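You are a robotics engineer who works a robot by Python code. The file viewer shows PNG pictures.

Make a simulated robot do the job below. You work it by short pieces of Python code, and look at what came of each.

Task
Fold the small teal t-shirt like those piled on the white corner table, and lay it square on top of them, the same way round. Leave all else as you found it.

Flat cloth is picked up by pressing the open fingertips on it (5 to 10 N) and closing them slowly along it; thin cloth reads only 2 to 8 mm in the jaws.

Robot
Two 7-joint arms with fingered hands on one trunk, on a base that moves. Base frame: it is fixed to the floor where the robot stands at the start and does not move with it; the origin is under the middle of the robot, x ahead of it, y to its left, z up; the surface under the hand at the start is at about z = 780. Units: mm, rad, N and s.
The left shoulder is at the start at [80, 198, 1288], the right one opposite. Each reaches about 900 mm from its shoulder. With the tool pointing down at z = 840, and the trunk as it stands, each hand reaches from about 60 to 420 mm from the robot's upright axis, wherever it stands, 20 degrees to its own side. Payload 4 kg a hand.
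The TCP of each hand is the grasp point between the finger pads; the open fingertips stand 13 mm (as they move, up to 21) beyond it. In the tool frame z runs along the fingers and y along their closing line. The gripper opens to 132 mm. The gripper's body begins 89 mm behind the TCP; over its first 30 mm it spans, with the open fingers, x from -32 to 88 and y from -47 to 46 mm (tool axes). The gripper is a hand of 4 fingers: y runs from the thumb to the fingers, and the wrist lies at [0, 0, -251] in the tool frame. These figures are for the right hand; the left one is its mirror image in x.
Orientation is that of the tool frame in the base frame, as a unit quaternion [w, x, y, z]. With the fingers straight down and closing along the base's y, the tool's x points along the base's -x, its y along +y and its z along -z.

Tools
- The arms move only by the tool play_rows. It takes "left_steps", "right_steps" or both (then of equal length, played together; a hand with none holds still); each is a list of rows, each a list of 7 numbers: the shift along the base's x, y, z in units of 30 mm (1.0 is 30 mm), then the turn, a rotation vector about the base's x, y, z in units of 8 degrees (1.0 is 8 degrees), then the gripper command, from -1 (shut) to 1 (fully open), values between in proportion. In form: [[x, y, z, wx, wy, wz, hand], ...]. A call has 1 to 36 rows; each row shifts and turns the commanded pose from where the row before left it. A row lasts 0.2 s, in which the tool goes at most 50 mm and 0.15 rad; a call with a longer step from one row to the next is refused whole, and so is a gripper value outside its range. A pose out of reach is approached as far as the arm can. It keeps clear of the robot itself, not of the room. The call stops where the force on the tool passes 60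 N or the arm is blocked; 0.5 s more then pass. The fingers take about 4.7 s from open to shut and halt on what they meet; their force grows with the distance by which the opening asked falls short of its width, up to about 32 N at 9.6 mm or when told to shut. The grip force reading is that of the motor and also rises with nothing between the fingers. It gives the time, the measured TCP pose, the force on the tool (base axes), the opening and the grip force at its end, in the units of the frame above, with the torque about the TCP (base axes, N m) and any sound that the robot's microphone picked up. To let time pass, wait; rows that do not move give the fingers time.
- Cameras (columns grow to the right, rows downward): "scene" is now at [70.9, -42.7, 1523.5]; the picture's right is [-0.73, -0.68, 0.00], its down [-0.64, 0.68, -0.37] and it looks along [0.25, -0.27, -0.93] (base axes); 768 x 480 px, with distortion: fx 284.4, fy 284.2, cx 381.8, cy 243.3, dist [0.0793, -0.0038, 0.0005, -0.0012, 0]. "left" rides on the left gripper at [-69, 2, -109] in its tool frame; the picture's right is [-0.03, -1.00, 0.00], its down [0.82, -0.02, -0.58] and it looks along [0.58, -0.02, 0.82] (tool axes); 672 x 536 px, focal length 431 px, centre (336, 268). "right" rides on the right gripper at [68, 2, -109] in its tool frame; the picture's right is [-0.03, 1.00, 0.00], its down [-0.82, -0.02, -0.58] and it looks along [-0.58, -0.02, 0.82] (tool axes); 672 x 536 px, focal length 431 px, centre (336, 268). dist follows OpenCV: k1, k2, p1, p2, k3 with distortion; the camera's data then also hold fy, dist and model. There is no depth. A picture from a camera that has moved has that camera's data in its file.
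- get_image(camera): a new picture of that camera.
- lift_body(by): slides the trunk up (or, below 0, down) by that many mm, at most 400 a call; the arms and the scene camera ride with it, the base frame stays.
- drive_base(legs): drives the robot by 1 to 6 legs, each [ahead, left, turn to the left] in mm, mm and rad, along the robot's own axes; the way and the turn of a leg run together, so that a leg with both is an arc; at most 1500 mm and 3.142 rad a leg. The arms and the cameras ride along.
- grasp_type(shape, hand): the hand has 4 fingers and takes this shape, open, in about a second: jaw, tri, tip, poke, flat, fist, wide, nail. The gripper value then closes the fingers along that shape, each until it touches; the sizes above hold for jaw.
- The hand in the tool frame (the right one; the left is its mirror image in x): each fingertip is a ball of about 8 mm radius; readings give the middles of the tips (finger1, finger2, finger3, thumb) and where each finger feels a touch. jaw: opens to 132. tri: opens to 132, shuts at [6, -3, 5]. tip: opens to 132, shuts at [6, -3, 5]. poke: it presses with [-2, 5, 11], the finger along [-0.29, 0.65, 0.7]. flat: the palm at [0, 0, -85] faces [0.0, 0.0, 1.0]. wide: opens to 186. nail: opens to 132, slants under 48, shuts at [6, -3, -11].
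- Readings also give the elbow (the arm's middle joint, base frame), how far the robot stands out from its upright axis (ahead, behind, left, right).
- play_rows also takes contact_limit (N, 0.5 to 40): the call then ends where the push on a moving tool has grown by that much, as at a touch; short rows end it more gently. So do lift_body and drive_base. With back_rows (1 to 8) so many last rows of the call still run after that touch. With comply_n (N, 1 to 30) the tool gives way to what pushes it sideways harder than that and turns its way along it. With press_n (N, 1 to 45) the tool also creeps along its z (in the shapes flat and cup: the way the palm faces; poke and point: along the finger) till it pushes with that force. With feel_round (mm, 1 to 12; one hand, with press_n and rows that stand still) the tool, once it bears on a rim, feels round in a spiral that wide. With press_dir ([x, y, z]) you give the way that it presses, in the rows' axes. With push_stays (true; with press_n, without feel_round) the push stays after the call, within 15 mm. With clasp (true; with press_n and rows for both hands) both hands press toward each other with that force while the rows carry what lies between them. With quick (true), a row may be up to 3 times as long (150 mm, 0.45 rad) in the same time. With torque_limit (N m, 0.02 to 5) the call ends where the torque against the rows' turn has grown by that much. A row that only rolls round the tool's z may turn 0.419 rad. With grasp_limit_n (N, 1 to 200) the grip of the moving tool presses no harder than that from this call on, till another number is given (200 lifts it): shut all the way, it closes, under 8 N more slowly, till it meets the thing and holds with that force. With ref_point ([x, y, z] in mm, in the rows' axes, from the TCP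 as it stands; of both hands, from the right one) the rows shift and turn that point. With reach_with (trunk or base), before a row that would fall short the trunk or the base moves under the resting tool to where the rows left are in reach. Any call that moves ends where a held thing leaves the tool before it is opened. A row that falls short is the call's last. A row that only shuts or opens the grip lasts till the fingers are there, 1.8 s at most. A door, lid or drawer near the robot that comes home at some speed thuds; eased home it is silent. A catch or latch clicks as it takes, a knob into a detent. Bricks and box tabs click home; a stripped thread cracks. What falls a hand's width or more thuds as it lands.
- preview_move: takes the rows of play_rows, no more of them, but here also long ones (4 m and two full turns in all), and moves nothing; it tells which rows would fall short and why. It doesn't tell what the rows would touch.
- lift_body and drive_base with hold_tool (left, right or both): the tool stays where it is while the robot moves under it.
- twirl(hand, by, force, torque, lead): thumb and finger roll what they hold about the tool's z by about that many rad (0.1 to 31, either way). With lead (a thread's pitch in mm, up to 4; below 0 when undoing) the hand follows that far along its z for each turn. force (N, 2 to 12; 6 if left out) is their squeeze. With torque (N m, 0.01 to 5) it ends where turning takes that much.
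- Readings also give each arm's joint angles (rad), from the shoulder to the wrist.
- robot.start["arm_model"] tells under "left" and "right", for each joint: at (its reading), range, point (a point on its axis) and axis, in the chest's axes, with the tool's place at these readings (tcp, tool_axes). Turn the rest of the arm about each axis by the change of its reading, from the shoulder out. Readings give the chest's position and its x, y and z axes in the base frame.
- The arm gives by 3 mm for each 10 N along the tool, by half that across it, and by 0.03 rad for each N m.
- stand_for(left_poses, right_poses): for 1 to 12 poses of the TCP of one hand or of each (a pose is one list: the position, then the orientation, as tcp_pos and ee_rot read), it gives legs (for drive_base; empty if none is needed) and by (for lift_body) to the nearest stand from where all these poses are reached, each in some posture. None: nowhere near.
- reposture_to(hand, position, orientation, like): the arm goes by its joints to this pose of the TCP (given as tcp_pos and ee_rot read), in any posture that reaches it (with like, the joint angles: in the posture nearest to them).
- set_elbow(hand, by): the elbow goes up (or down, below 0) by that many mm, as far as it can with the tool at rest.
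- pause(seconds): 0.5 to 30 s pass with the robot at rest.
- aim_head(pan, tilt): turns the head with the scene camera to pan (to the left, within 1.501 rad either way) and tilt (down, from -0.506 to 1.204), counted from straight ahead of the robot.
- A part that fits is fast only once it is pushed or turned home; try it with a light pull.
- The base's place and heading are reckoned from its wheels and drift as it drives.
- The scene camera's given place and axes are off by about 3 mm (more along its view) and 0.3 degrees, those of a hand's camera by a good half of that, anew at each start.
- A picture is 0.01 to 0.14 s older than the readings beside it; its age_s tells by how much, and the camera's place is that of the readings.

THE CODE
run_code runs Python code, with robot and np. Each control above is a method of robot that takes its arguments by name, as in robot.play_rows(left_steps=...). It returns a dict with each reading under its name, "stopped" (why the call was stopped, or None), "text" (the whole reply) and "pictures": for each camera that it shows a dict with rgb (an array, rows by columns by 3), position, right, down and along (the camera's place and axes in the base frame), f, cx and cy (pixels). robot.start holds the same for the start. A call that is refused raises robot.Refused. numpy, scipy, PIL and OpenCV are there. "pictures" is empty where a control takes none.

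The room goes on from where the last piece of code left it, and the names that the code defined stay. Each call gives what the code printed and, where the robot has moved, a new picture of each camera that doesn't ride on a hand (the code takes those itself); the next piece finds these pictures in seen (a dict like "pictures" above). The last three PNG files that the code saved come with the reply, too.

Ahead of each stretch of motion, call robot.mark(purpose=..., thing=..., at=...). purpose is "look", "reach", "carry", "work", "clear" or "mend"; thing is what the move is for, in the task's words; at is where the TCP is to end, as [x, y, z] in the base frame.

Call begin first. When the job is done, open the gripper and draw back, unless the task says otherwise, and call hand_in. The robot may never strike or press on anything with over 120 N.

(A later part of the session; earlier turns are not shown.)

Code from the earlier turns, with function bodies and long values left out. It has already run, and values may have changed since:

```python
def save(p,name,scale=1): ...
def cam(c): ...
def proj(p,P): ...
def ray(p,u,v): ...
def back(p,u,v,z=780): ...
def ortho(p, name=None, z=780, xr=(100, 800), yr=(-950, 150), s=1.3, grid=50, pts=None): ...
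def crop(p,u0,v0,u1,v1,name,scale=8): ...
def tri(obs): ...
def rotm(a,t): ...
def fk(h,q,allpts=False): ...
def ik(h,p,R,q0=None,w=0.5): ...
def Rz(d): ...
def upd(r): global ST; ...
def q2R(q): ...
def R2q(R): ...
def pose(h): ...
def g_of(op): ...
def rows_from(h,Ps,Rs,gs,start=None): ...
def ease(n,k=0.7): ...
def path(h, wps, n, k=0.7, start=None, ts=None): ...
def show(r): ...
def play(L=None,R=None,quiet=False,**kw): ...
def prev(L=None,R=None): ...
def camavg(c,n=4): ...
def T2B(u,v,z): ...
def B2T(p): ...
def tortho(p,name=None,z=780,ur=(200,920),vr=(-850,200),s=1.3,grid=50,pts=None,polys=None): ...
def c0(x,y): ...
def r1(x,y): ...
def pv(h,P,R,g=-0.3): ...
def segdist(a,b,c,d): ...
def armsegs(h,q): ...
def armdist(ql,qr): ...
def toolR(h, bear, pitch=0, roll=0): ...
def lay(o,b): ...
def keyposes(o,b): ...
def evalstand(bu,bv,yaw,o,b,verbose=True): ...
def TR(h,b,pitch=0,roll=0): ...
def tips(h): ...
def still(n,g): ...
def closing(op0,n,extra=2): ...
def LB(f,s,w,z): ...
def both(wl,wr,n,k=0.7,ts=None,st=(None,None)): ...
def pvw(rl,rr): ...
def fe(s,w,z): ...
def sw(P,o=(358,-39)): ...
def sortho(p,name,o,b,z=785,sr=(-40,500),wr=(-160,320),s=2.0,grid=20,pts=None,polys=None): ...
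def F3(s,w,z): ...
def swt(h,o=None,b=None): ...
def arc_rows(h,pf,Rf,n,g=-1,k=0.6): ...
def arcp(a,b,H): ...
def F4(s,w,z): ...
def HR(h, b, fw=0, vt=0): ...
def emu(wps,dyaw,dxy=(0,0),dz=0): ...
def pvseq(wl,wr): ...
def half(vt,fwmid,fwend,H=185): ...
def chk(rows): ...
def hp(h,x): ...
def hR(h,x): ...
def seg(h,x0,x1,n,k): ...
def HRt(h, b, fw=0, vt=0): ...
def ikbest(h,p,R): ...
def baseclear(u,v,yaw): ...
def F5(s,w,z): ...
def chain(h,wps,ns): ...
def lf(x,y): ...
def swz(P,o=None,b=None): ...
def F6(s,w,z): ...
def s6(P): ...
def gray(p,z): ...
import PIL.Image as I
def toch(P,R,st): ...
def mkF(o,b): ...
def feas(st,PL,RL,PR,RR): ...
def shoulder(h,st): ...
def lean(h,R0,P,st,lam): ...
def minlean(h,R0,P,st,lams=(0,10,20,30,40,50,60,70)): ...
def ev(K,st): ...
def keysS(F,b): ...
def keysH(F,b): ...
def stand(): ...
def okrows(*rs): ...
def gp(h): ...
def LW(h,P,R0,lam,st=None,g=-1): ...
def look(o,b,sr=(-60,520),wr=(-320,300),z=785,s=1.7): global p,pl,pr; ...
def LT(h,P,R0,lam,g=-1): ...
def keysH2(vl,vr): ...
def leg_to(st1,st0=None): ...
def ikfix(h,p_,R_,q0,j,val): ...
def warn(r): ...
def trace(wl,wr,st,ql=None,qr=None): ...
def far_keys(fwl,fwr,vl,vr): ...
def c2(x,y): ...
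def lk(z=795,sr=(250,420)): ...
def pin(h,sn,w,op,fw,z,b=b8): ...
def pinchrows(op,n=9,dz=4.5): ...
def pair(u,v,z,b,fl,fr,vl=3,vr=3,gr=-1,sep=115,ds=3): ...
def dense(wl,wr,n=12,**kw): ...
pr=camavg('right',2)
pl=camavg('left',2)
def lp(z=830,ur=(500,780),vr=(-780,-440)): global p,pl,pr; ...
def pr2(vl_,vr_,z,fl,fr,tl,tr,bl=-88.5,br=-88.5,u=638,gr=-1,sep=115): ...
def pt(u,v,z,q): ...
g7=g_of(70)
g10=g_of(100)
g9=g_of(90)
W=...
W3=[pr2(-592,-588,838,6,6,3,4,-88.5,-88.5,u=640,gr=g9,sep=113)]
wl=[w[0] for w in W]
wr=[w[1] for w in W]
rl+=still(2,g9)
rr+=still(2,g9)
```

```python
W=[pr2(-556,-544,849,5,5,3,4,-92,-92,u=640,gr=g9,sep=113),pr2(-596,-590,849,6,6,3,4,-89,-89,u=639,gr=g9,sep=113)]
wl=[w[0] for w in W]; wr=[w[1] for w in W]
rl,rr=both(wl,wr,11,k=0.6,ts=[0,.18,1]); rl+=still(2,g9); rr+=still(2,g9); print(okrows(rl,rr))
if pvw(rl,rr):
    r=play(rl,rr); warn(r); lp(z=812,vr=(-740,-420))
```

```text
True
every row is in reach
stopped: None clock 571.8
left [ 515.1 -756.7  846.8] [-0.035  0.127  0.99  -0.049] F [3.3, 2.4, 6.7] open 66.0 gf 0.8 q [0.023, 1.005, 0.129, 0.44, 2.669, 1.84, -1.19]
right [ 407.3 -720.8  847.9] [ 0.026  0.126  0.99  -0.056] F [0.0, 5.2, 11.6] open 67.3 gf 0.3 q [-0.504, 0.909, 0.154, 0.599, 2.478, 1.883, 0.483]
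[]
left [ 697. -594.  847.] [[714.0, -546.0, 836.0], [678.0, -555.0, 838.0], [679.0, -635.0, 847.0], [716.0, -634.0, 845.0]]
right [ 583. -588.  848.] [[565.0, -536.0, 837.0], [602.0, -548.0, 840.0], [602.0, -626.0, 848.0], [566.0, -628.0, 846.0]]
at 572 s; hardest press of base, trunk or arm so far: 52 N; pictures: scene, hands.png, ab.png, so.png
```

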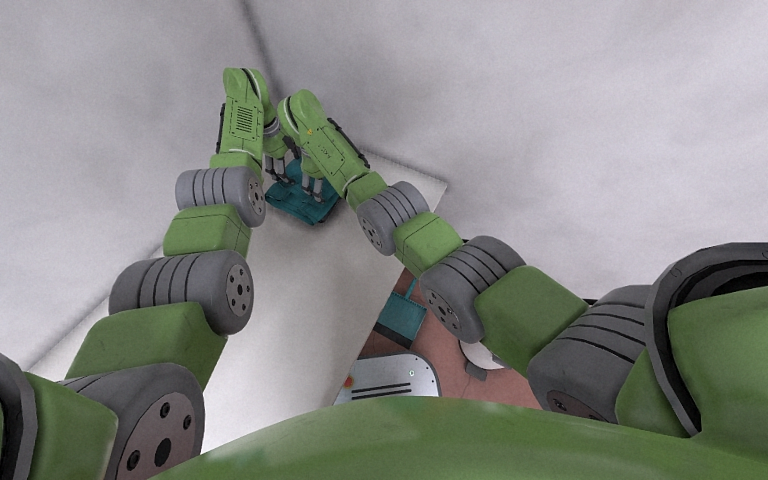

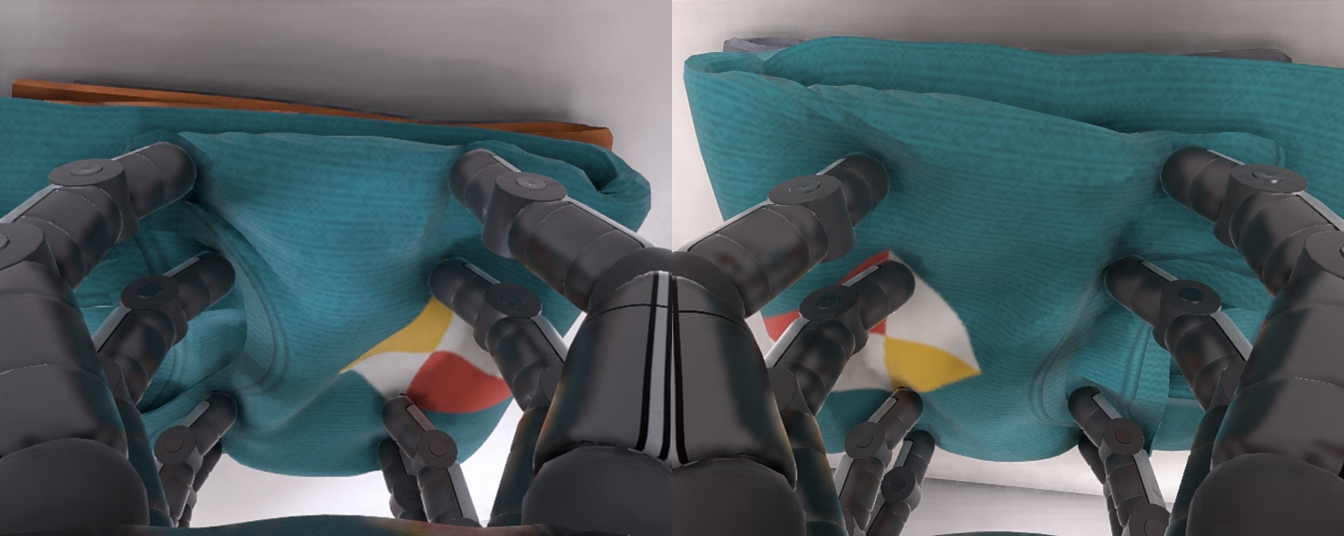

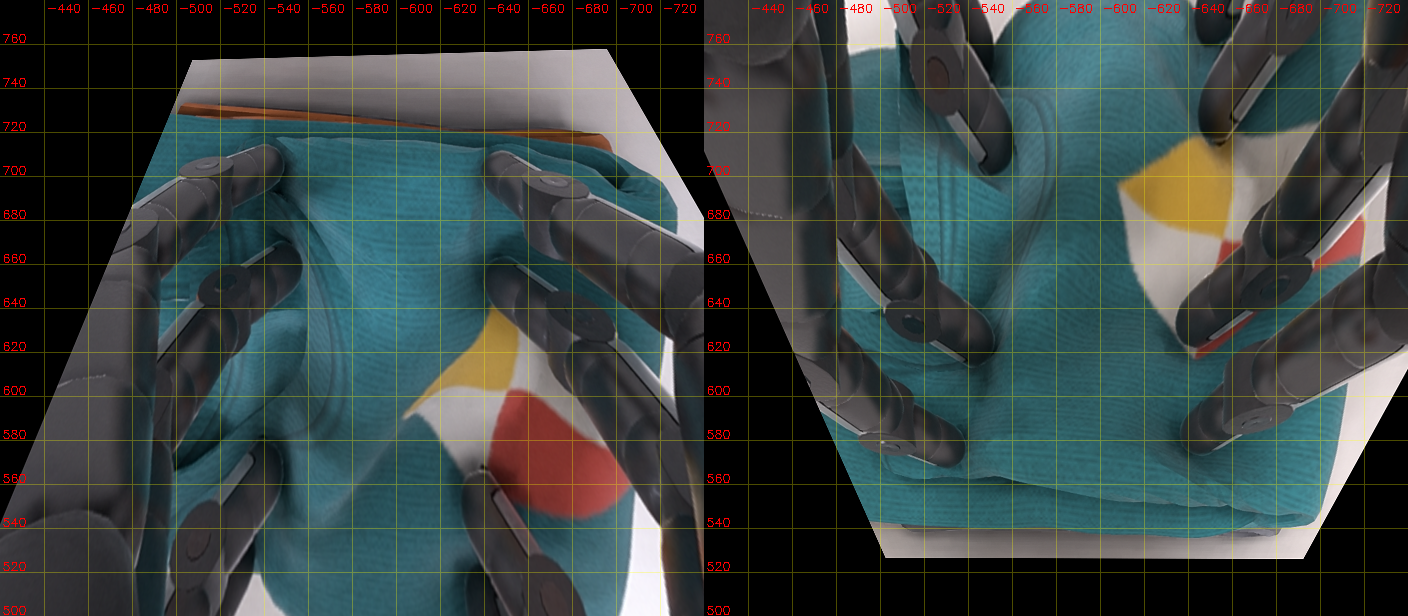

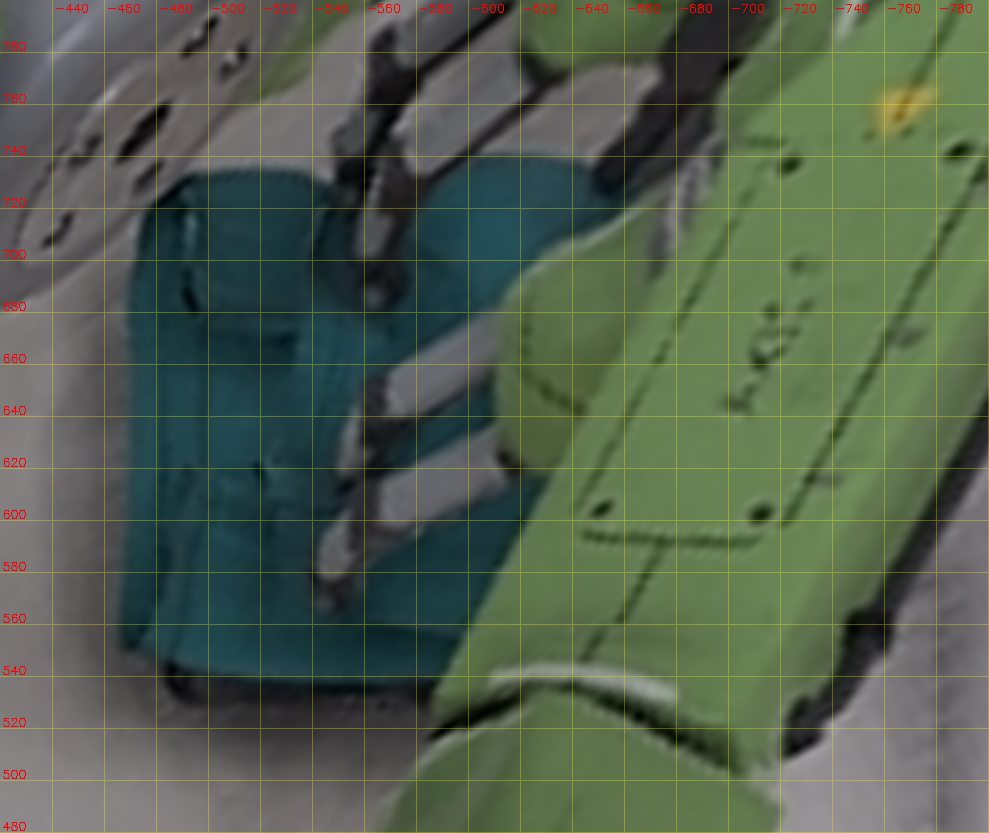

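```python
g5=g_of(50)
W=[pr2(-594,-588,880,6,6,3,4,-89,-89,u=640,gr=g_of(70),sep=113),pr2(-540,-520,892,2,2,4,5,-91,-91,u=643,gr=g5,sep=114)]
wl=[w[0] for w in W]; wr=[w[1] for w in W]
trace(wl,wr,stand())
rl,rr=both(wl,wr,11,k=0.6,ts=[0,.4,1]); print(okrows(rl,rr))
if pvw(rl,rr):
    robot.mark(purpose='mend',thing='small teal t-shirt',at=T2B(643,-530,845).tolist())
    r=play(rl,rr); warn(r); lp(z=832,vr=(-740,-420))
```

```text
0.0 0.0 [ 0.02  0.98  0.22  0.45  2.61  1.95 -1.23] [-0.5   0.9   0.22  0.61  2.43  1.98  0.42] 115 [218. 202.] [ 194. -133.]
0.0 0.0 [ 0.07  0.75  0.53  0.47  2.44  2.2  -1.45] [-0.58  0.74  0.37  0.73  2.38  2.18  0.43] 107 [193. 206.] [ 173. -135.]
True
every row is in reach
stopped: None clock 574.5
left [ 532.5 -706.1  886.9] [-0.041  0.14   0.989 -0.017] F [-0.8, 0.6, -0.7] open 49.3 gf 0.1 q [0.072, 0.716, 0.525, 0.536, 2.431, 2.236, -1.463]
right [ 426.6 -658.2  885.3] [ 0.042  0.138  0.989 -0.034] F [-0.4, -2.3, -0.5] open 49.0 gf 0.0 q [-0.586, 0.696, 0.386, 0.78, 2.356, 2.182, 0.422]
[]
left [ 700. -541.  887.] [[718.0, -510.0, 879.0], [681.0, -509.0, 881.0], [681.0, -573.0, 885.0], [719.0, -574.0, 882.0]]
right [ 585. -522.  885.] [[568.0, -489.0, 876.0], [604.0, -491.0, 880.0], [603.0, -556.0, 884.0], [567.0, -555.0, 880.0]]
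at 574 s; hardest press of base, trunk or arm so far: 52 N; pictures: scene, hands.png, ab.png, so.png
```

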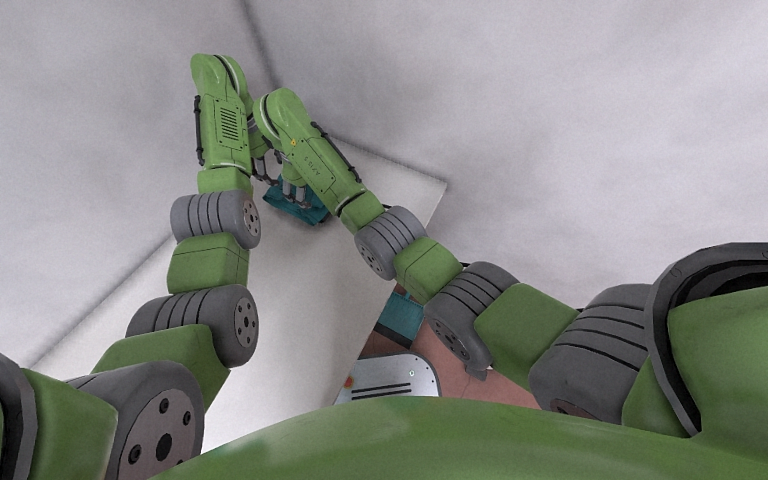

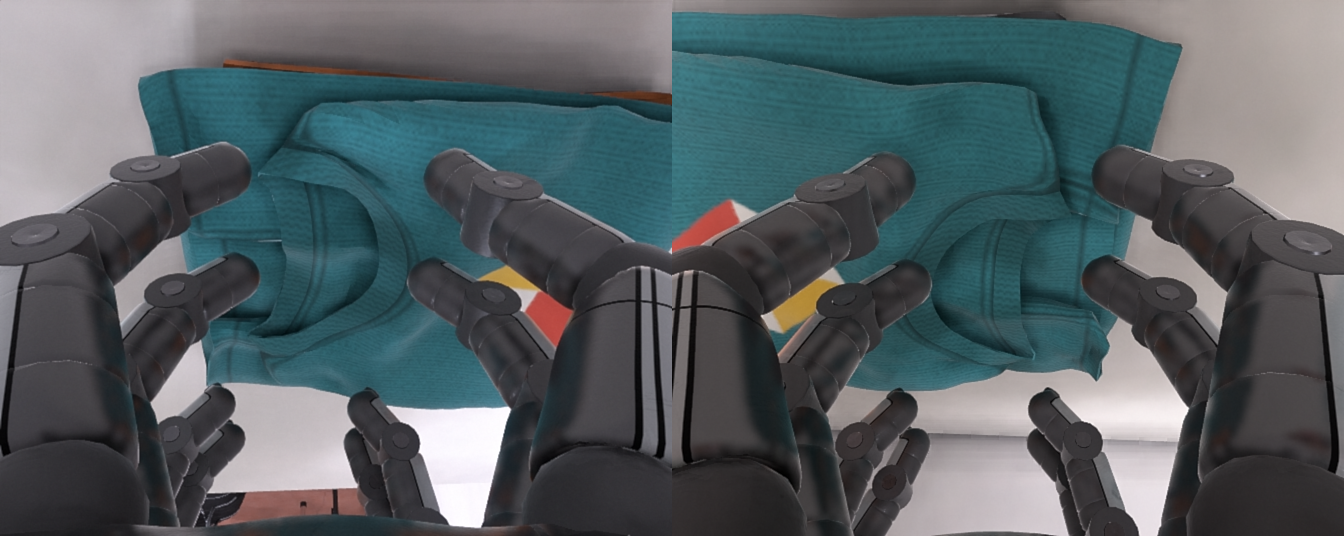

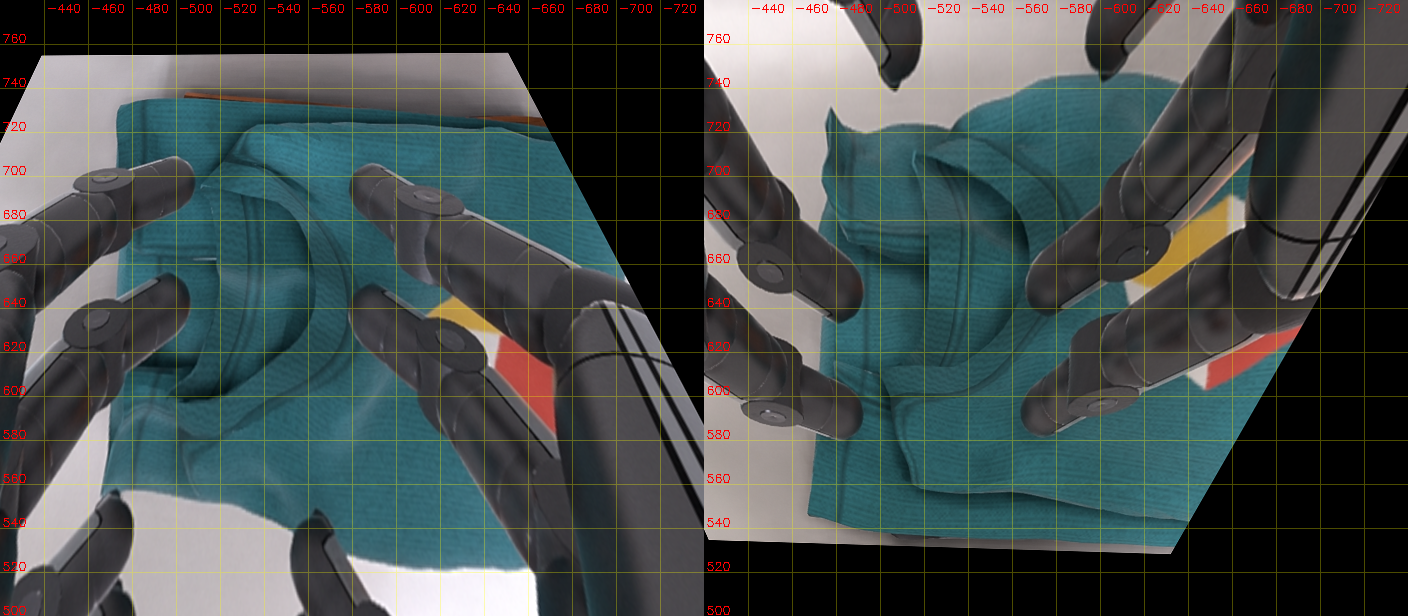

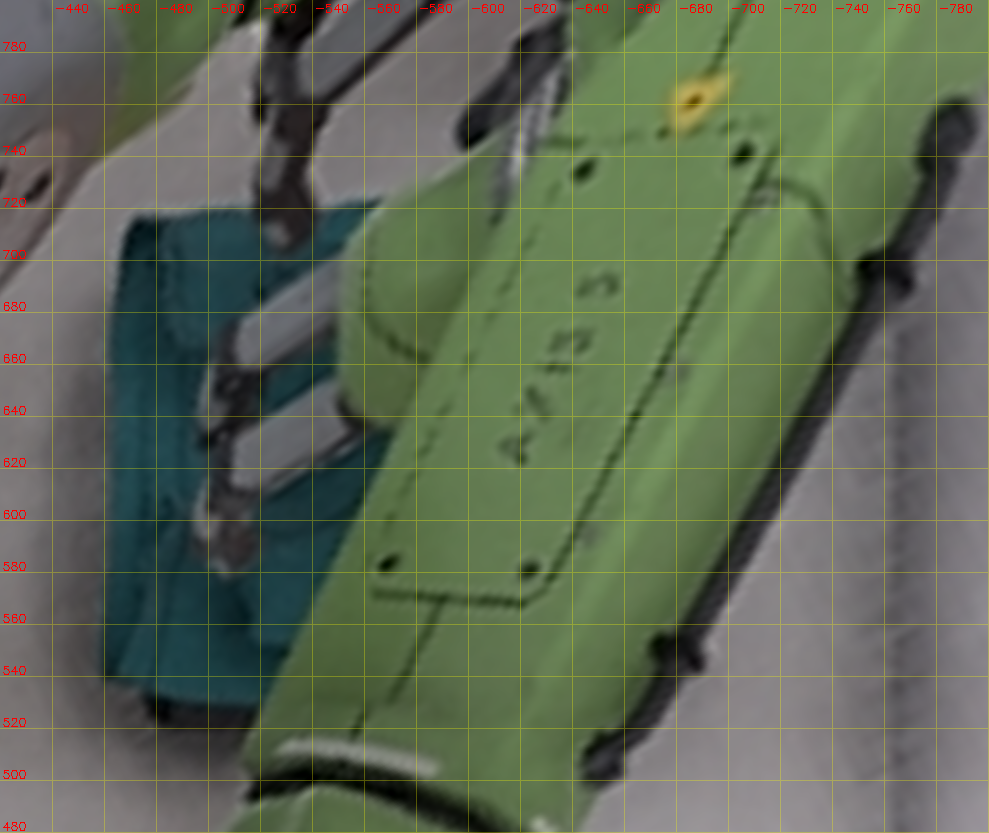

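```python
I.fromarray(pl['rgb'][50:420,120:460].astype(np.uint8)).resize((1020,1110),I.LANCZOS).save('cl.png')
I.fromarray(pr['rgb'][20:400,200:540].astype(np.uint8)).resize((1020,1140),I.LANCZOS).save('cr.png')
rows=[]
for z in (822,830,838):
    rows.append(np.hstack([tortho(q,None,z=z,ur=(540,740),vr=(-590,-455),s=3) for q in (pl,pr)]))
I.fromarray(np.hstack(rows).astype(np.uint8)).save('sweep.png')
```

```text
at 574 s; hardest press of base, trunk or arm so far: 52 N; pictures: cl.png, cr.png
```

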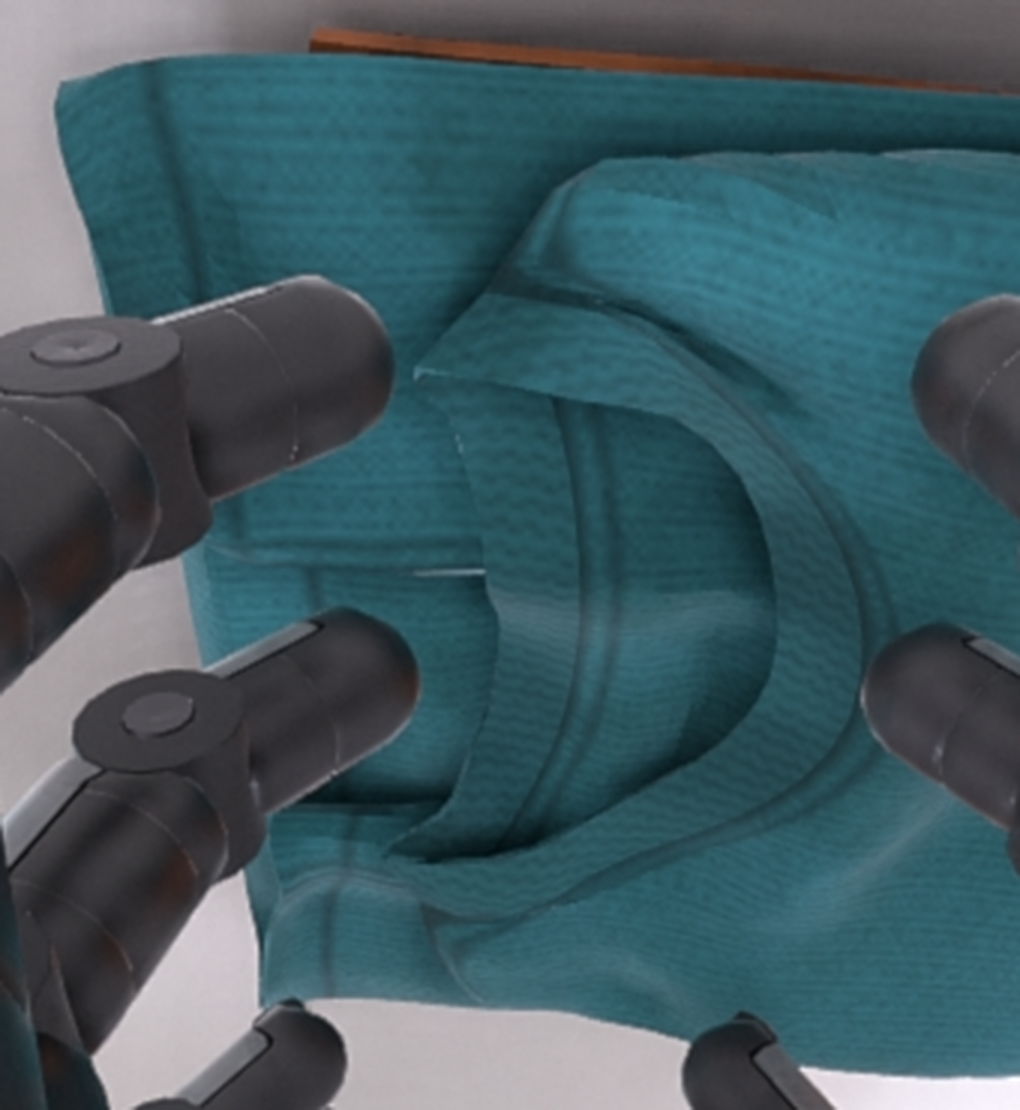

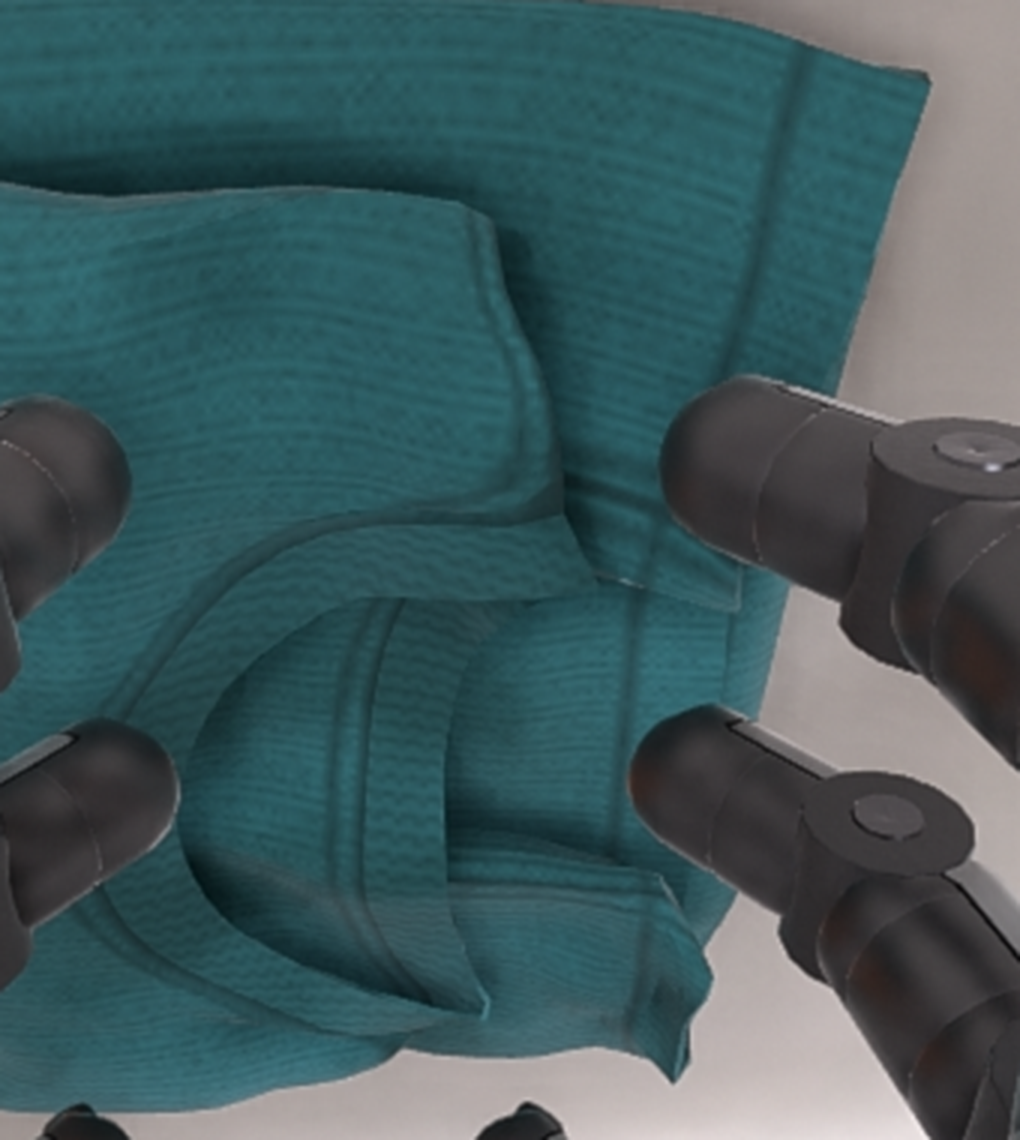

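```python
L_=lambda x,y:(120+x/3,50+y/3); R_=lambda x,y:(200+x/3,20+y/3)
for nm,a,b in [('L tip',(416,372),(486,1016)),('R tip',(386,856),(598,580)),('R band base',(425,908),(565,513)),('R shoulder corner',(480,1000),(490,215)),
               ('L flap corner',(207,548),(662,875)),('R flap edge/stitch',(352,808),(640,586)),('L flap edge/stitch',(243,560),(650,880)),('hem corner L',(60,85),(675,1080)),('hem corner R',(262,1003),(930,75)),('neck low',(776,620),(182,810)),('body stitch at L flap',(314,570),(620,860))]:
    X,e=tri([(pl,*L_(*a)),(pr,*R_(*b))]); print(nm,np.round(B2T(X)),e)
```

```text
L tip [ 700. -514.  841.] [array([2.8, 0.1]), array([1.9, 0.3])]
R tip [ 607. -499.  839.] [array([ 1.7, -0.1]), array([2.1, 0.3])]
R band base [ 595. -504.  841.] [array([ 1. , -0.1]), array([1.3, 0.2])]
R shoulder corner [ 559. -512.  835.] [array([ 3.3, -0. ]), array([5.6, 0.5])]
L flap corner [ 669. -482.  835.] [array([ 7.2, -0.6]), array([5.7, 1.6])]
R flap edge/stitch [ 612. -492.  832.] [array([ 1.1, -0.1]), array([1.3, 0.2])]
L flap edge/stitch [ 668. -486.  836.] [array([ 3.6, -0.3]), array([2.9, 0.7])]
hem corner L [ 732. -476.  831.] [array([ 3.5, -0. ]), array([1.8, 0.6])]
hem corner R [ 548. -464.  826.] [array([ 1. , -0.2]), array([1.9, 0.3])]
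neck low [ 654. -564.  835.] [array([2.6, 0.5]), array([ 2.5, -0.2])]
body stitch at L flap [ 665. -493.  835.] [array([-1.4,  0.1]), array([-1.2, -0.3])]
at 574 s; hardest press of base, trunk or arm so far: 52 N; pictures: none, as the robot has not moved
```

```python
g3=g_of(34)
def pr3(l,r,gr,bl=-92,br=-92):
    # l,r: (u,v,z,fw,vt)
    return (T2B(*l[:3]),HR('left',bl,l[3],l[4]),gr),(T2B(*r[:3]),HR('right',br,r[3],r[4]),gr)
W=[pr3((701,-537,865,1,4),(585,-518,865,2,5),g3,-95,-95),pr3((701,-537,846,1,4),(585,-518,845,2,5),g3,-95,-95)]
wl=[w[0] for w in W]; wr=[w[1] for w in W]
trace(wl,wr,stand())
rl,rr=both(wl,wr,8,k=0.6,ts=[0,.55,1]); rl+=still(2,g3); rr+=still(2,g3); print(okrows(rl,rr))
if pvw(rl,rr):
    r=play(rl,rr); warn(r); lp(z=836,vr=(-740,-420))
```

```text
0.0 0.0 [ 0.07  0.78  0.42  0.49  2.46  2.14 -1.48] [-0.58  0.73  0.31  0.75  2.42  2.1   0.55] 105 [196. 206.] [ 172. -134.]
0.0 0.0 [ 0.07  0.79  0.36  0.49  2.5   2.08 -1.45] [-0.58  0.74  0.26  0.74  2.46  2.03  0.59] 105 [198. 207.] [ 173. -134.]
True
every row is in reach
stopped: None clock 576.7
left [ 533.9 -703.6  846.3] [-0.037  0.177  0.984 -0.004] F [-2.1, -0.9, 0.0] open 33.7 gf 0.1 q [0.066, 0.752, 0.408, 0.513, 2.487, 2.107, -1.464]
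right [ 427.9 -654.6  845.3] [ 0.04   0.176  0.983 -0.024] F [0.4, -1.4, 3.2] open 34.3 gf 0.1 q [-0.588, 0.719, 0.283, 0.766, 2.443, 2.054, 0.579]
[]
left [ 701. -538.  846.] [[721.0, -515.0, 839.0], [685.0, -511.0, 842.0], [681.0, -562.0, 843.0], [717.0, -565.0, 841.0]]
right [ 585. -518.  845.] [[570.0, -492.0, 838.0], [606.0, -495.0, 841.0], [602.0, -546.0, 842.0], [566.0, -542.0, 840.0]]
at 577 s; hardest press of base, trunk or arm so far: 52 N; pictures: scene, hands.png, ab.png, so.png
```

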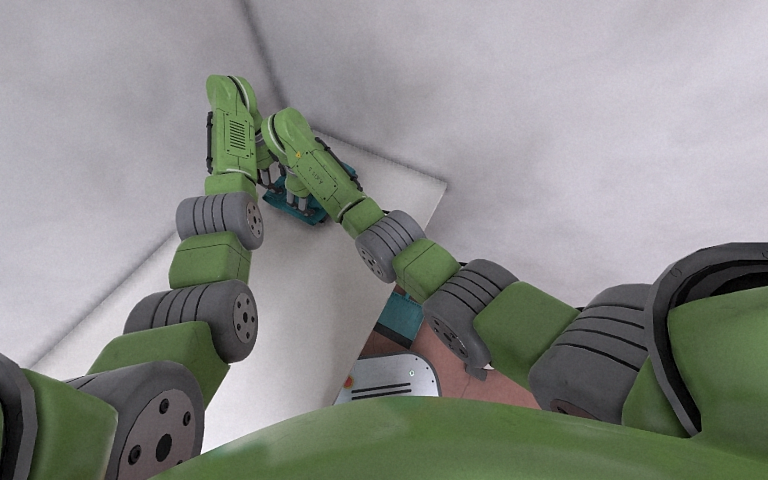

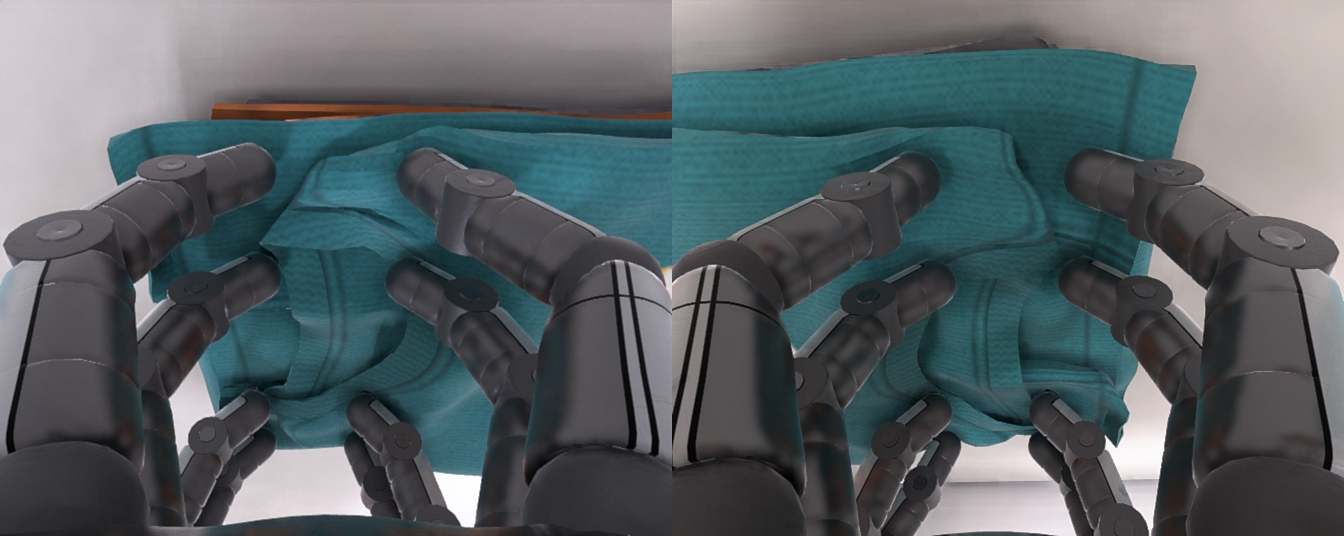

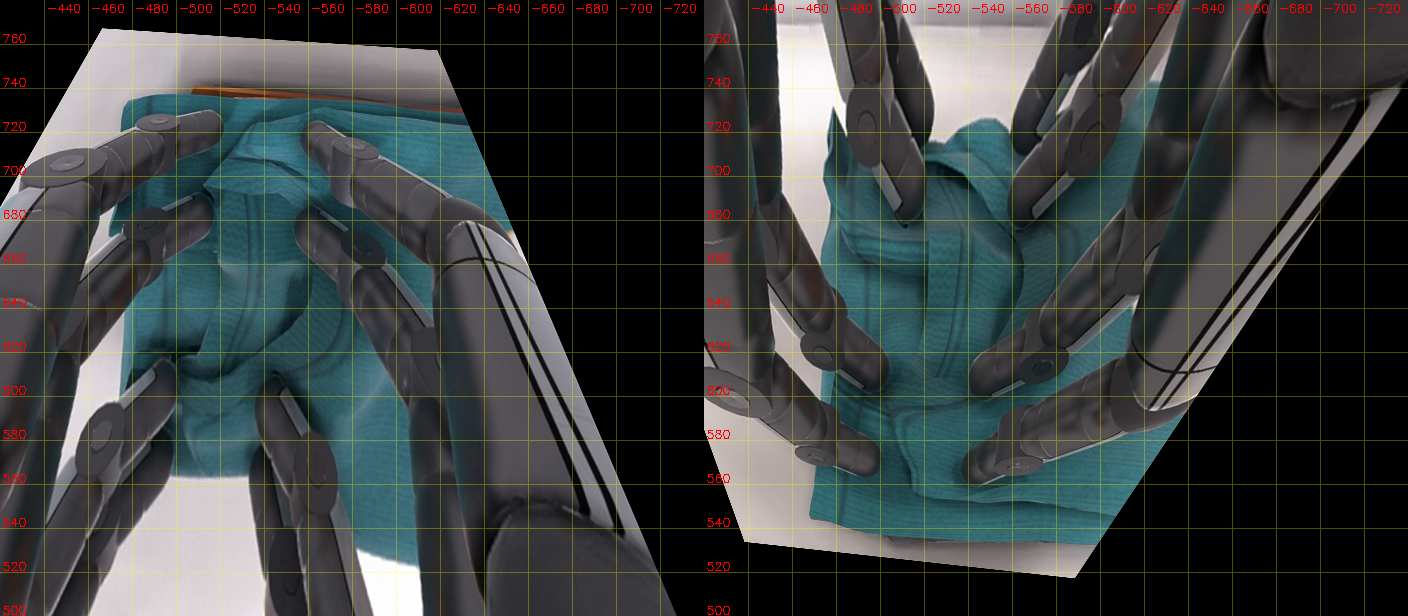

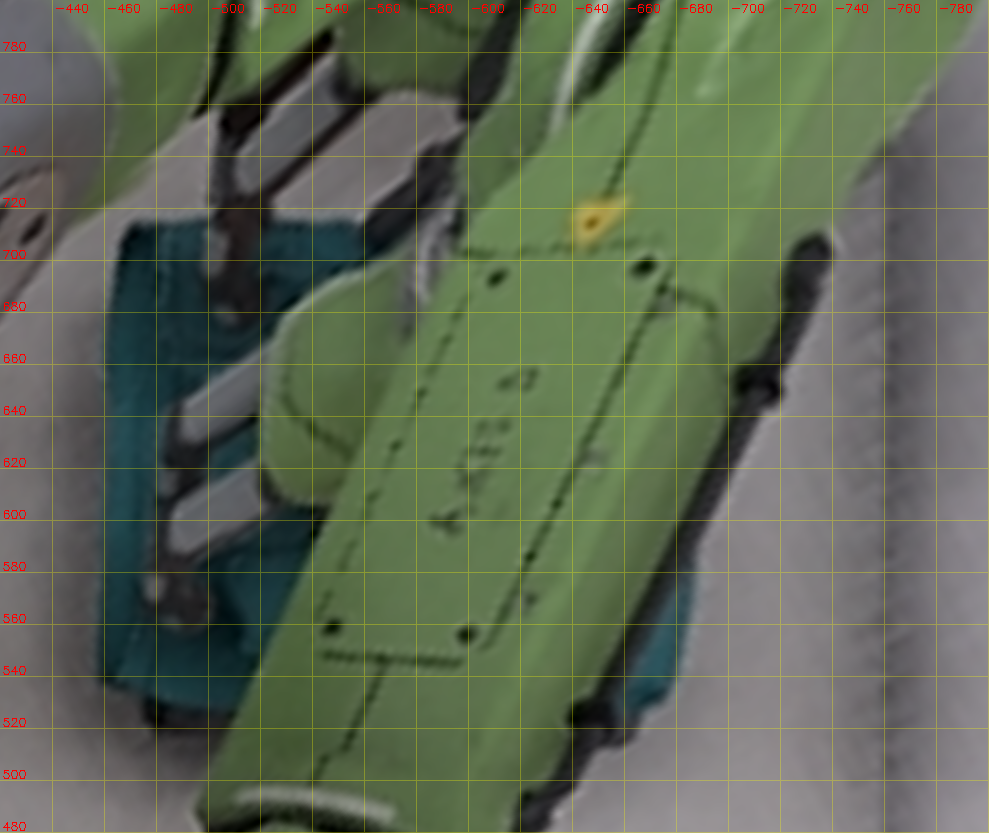

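```python
d=(T2B(1.5,17,0)-T2B(0,0,0)); n=7
def shiftclose(dz): return [list(np.r_[(d+[0,0,dz])/n/30,0,0,0,g_of(o)]) for o in np.linspace(34,0,n+1)[1:]]+still(2,-1)
robot.mark(purpose='work',thing='small teal t-shirt',at=T2B(644,-511,846).tolist())
r=play(shiftclose(0),shiftclose(1)); warn(r); lp(z=836,vr=(-740,-420))
```

```text
stopped: None clock 579.0
left [ 539.6 -687.3  846.3] [-0.037  0.177  0.984 -0.004] F [-0.1, -0.7, 0.9] open 9.2 gf 32.0 q [0.086, 0.656, 0.499, 0.557, 2.45, 2.169, -1.518]
right [ 433.2 -638.2  845.6] [ 0.04   0.176  0.983 -0.024] F [-1.4, -0.8, 1.1] open 14.3 gf 32.2 q [-0.616, 0.684, 0.305, 0.796, 2.424, 2.084, 0.59]
[]
left [ 702. -521.  846.] [[720.0, -520.0, 846.0], [684.0, -515.0, 847.0], [683.0, -523.0, 847.0], [720.0, -529.0, 842.0]]
right [ 586. -501.  846.] [[569.0, -493.0, 843.0], [605.0, -496.0, 847.0], [604.0, -511.0, 846.0], [567.0, -509.0, 843.0]]
at 579 s; hardest press of base, trunk or arm so far: 52 N; pictures: scene, hands.png, ab.png, so.png
```

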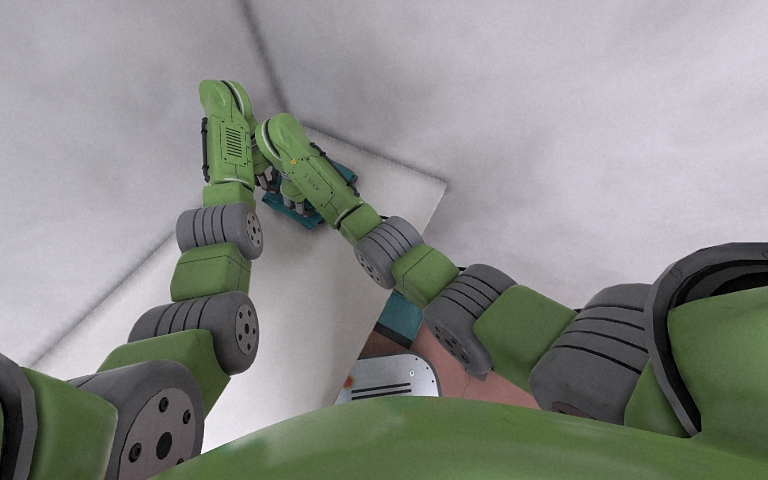

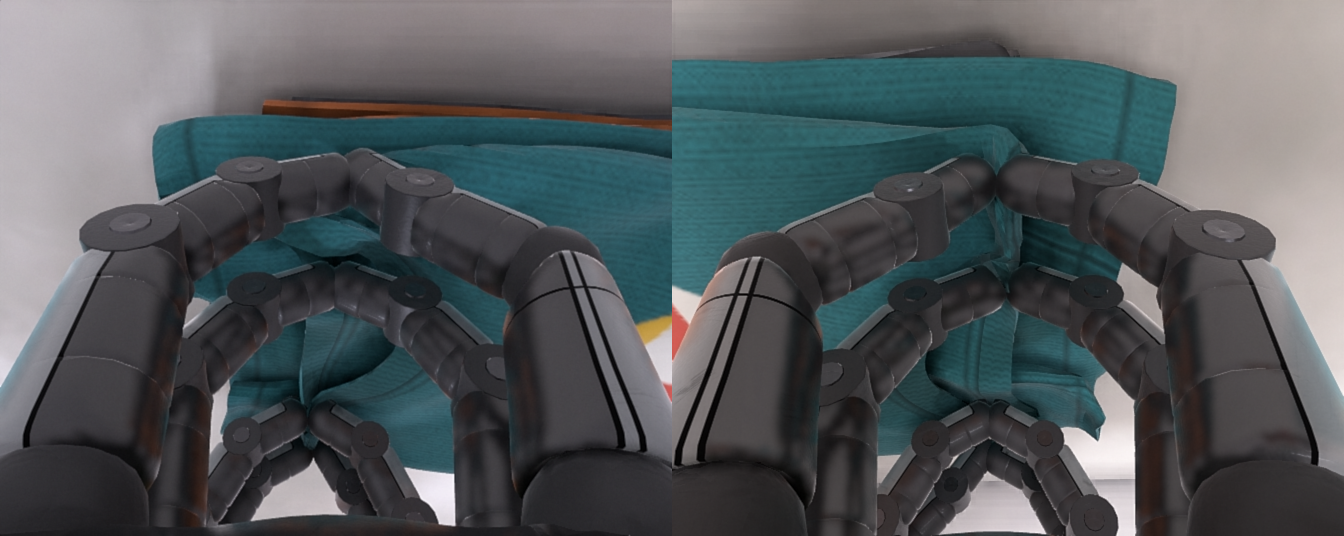

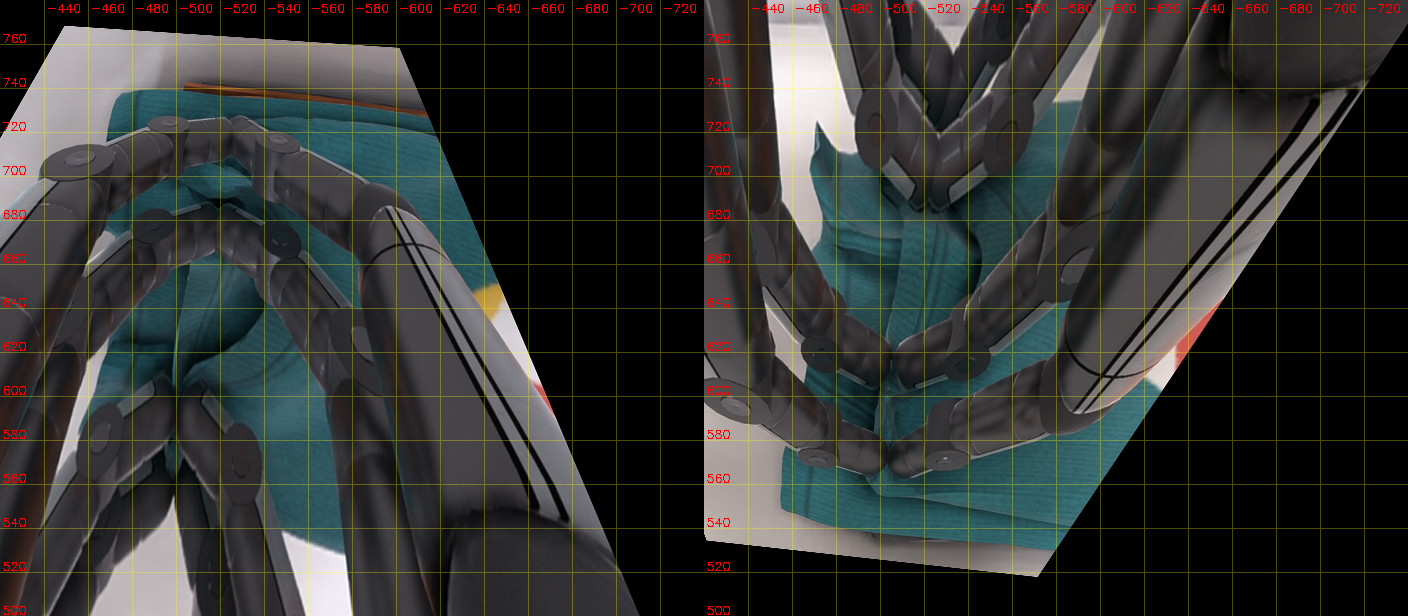

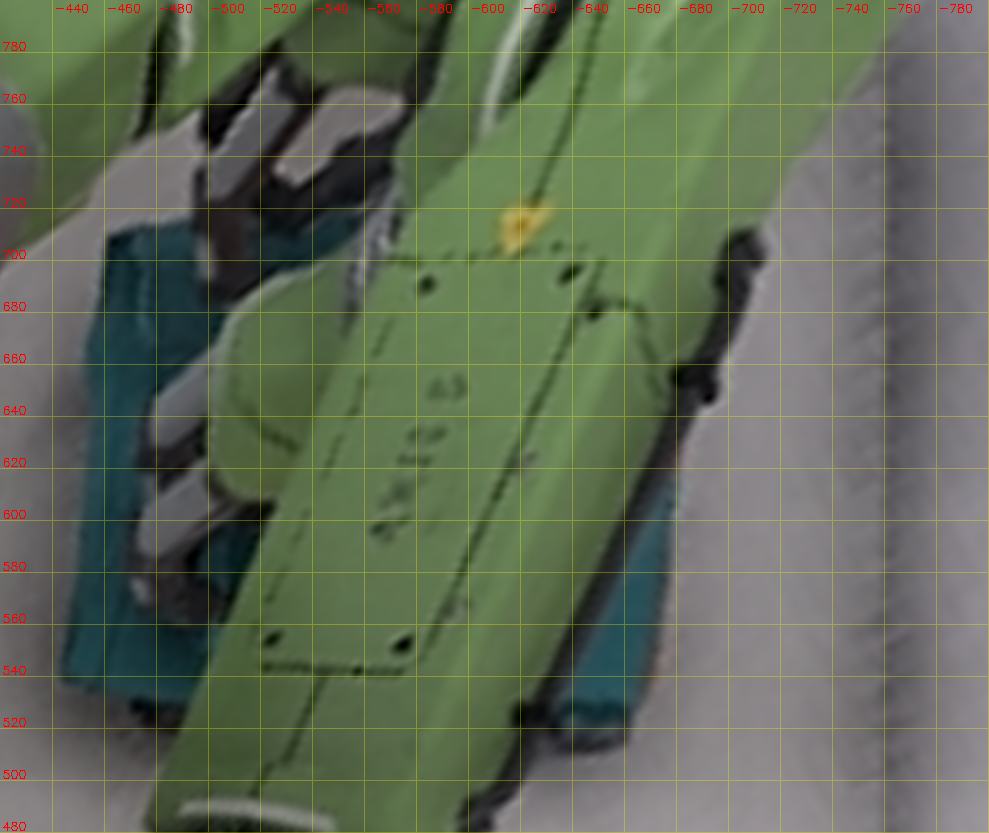

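```python
wl=[(T2B(702,-521,856),HR('left',-95,2,4),g_of(8)),(T2B(704,-519,866),HR('left',-95,3,4),g_of(36))]
wr=[(T2B(586,-501,858),HR('right',-95,2,5),-1),(T2B(586,-503,872),HR('right',-95,2,5),-1)]
trace(wl,wr,stand())
rl,rr=both(wl,wr,8,k=0.6,ts=[0,.35,1]); print(okrows(rl,rr))
if pvw(rl,rr):
    robot.mark(purpose='mend',thing='small teal t-shirt',at=T2B(704,-519,866).tolist())
    r=play(rl,rr); warn(r); lp(z=838,vr=(-740,-420))
```

```text
0.0 0.0 [ 0.09  0.67  0.5   0.55  2.46  2.17 -1.52] [-0.61  0.7   0.31  0.78  2.41  2.11  0.57] 105 [182. 208.] [ 167. -134.]
0.0 0.0 [ 0.1   0.65  0.54  0.57  2.45  2.2  -1.55] [-0.61  0.71  0.34  0.78  2.39  2.15  0.54] 110 [179. 209.] [ 168. -134.]
True
every row is in reach
stopped: stopped in row 3 (left hand): the held thing left the tool; the commanded pose is now the measured one clock 580.1
left [ 539.6 -688.   854.3] [-0.037  0.176  0.984 -0.008] F [0.2, -0.8, -0.6] open 7.5 gf 0.0 q [0.087, 0.644, 0.525, 0.564, 2.44, 2.192, -1.531]
right [ 433.4 -638.   856.3] [ 0.04   0.176  0.983 -0.024] F [0.5, 0.4, 0.2] open 14.3 gf 32.3 q [-0.616, 0.681, 0.33, 0.799, 2.403, 2.122, 0.567]
[]
left [ 702. -521.  854.] [[721.0, -512.0, 848.0], [685.0, -510.0, 851.0], [683.0, -531.0, 851.0], [718.0, -535.0, 849.0]]
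right [ 586. -501.  856.] [[569.0, -493.0, 854.0], [606.0, -495.0, 856.0], [604.0, -510.0, 857.0], [567.0, -509.0, 854.0]]
at 580 s; hardest press of base, trunk or arm so far: 52 N; pictures: scene, hands.png, ab.png, so.png
```

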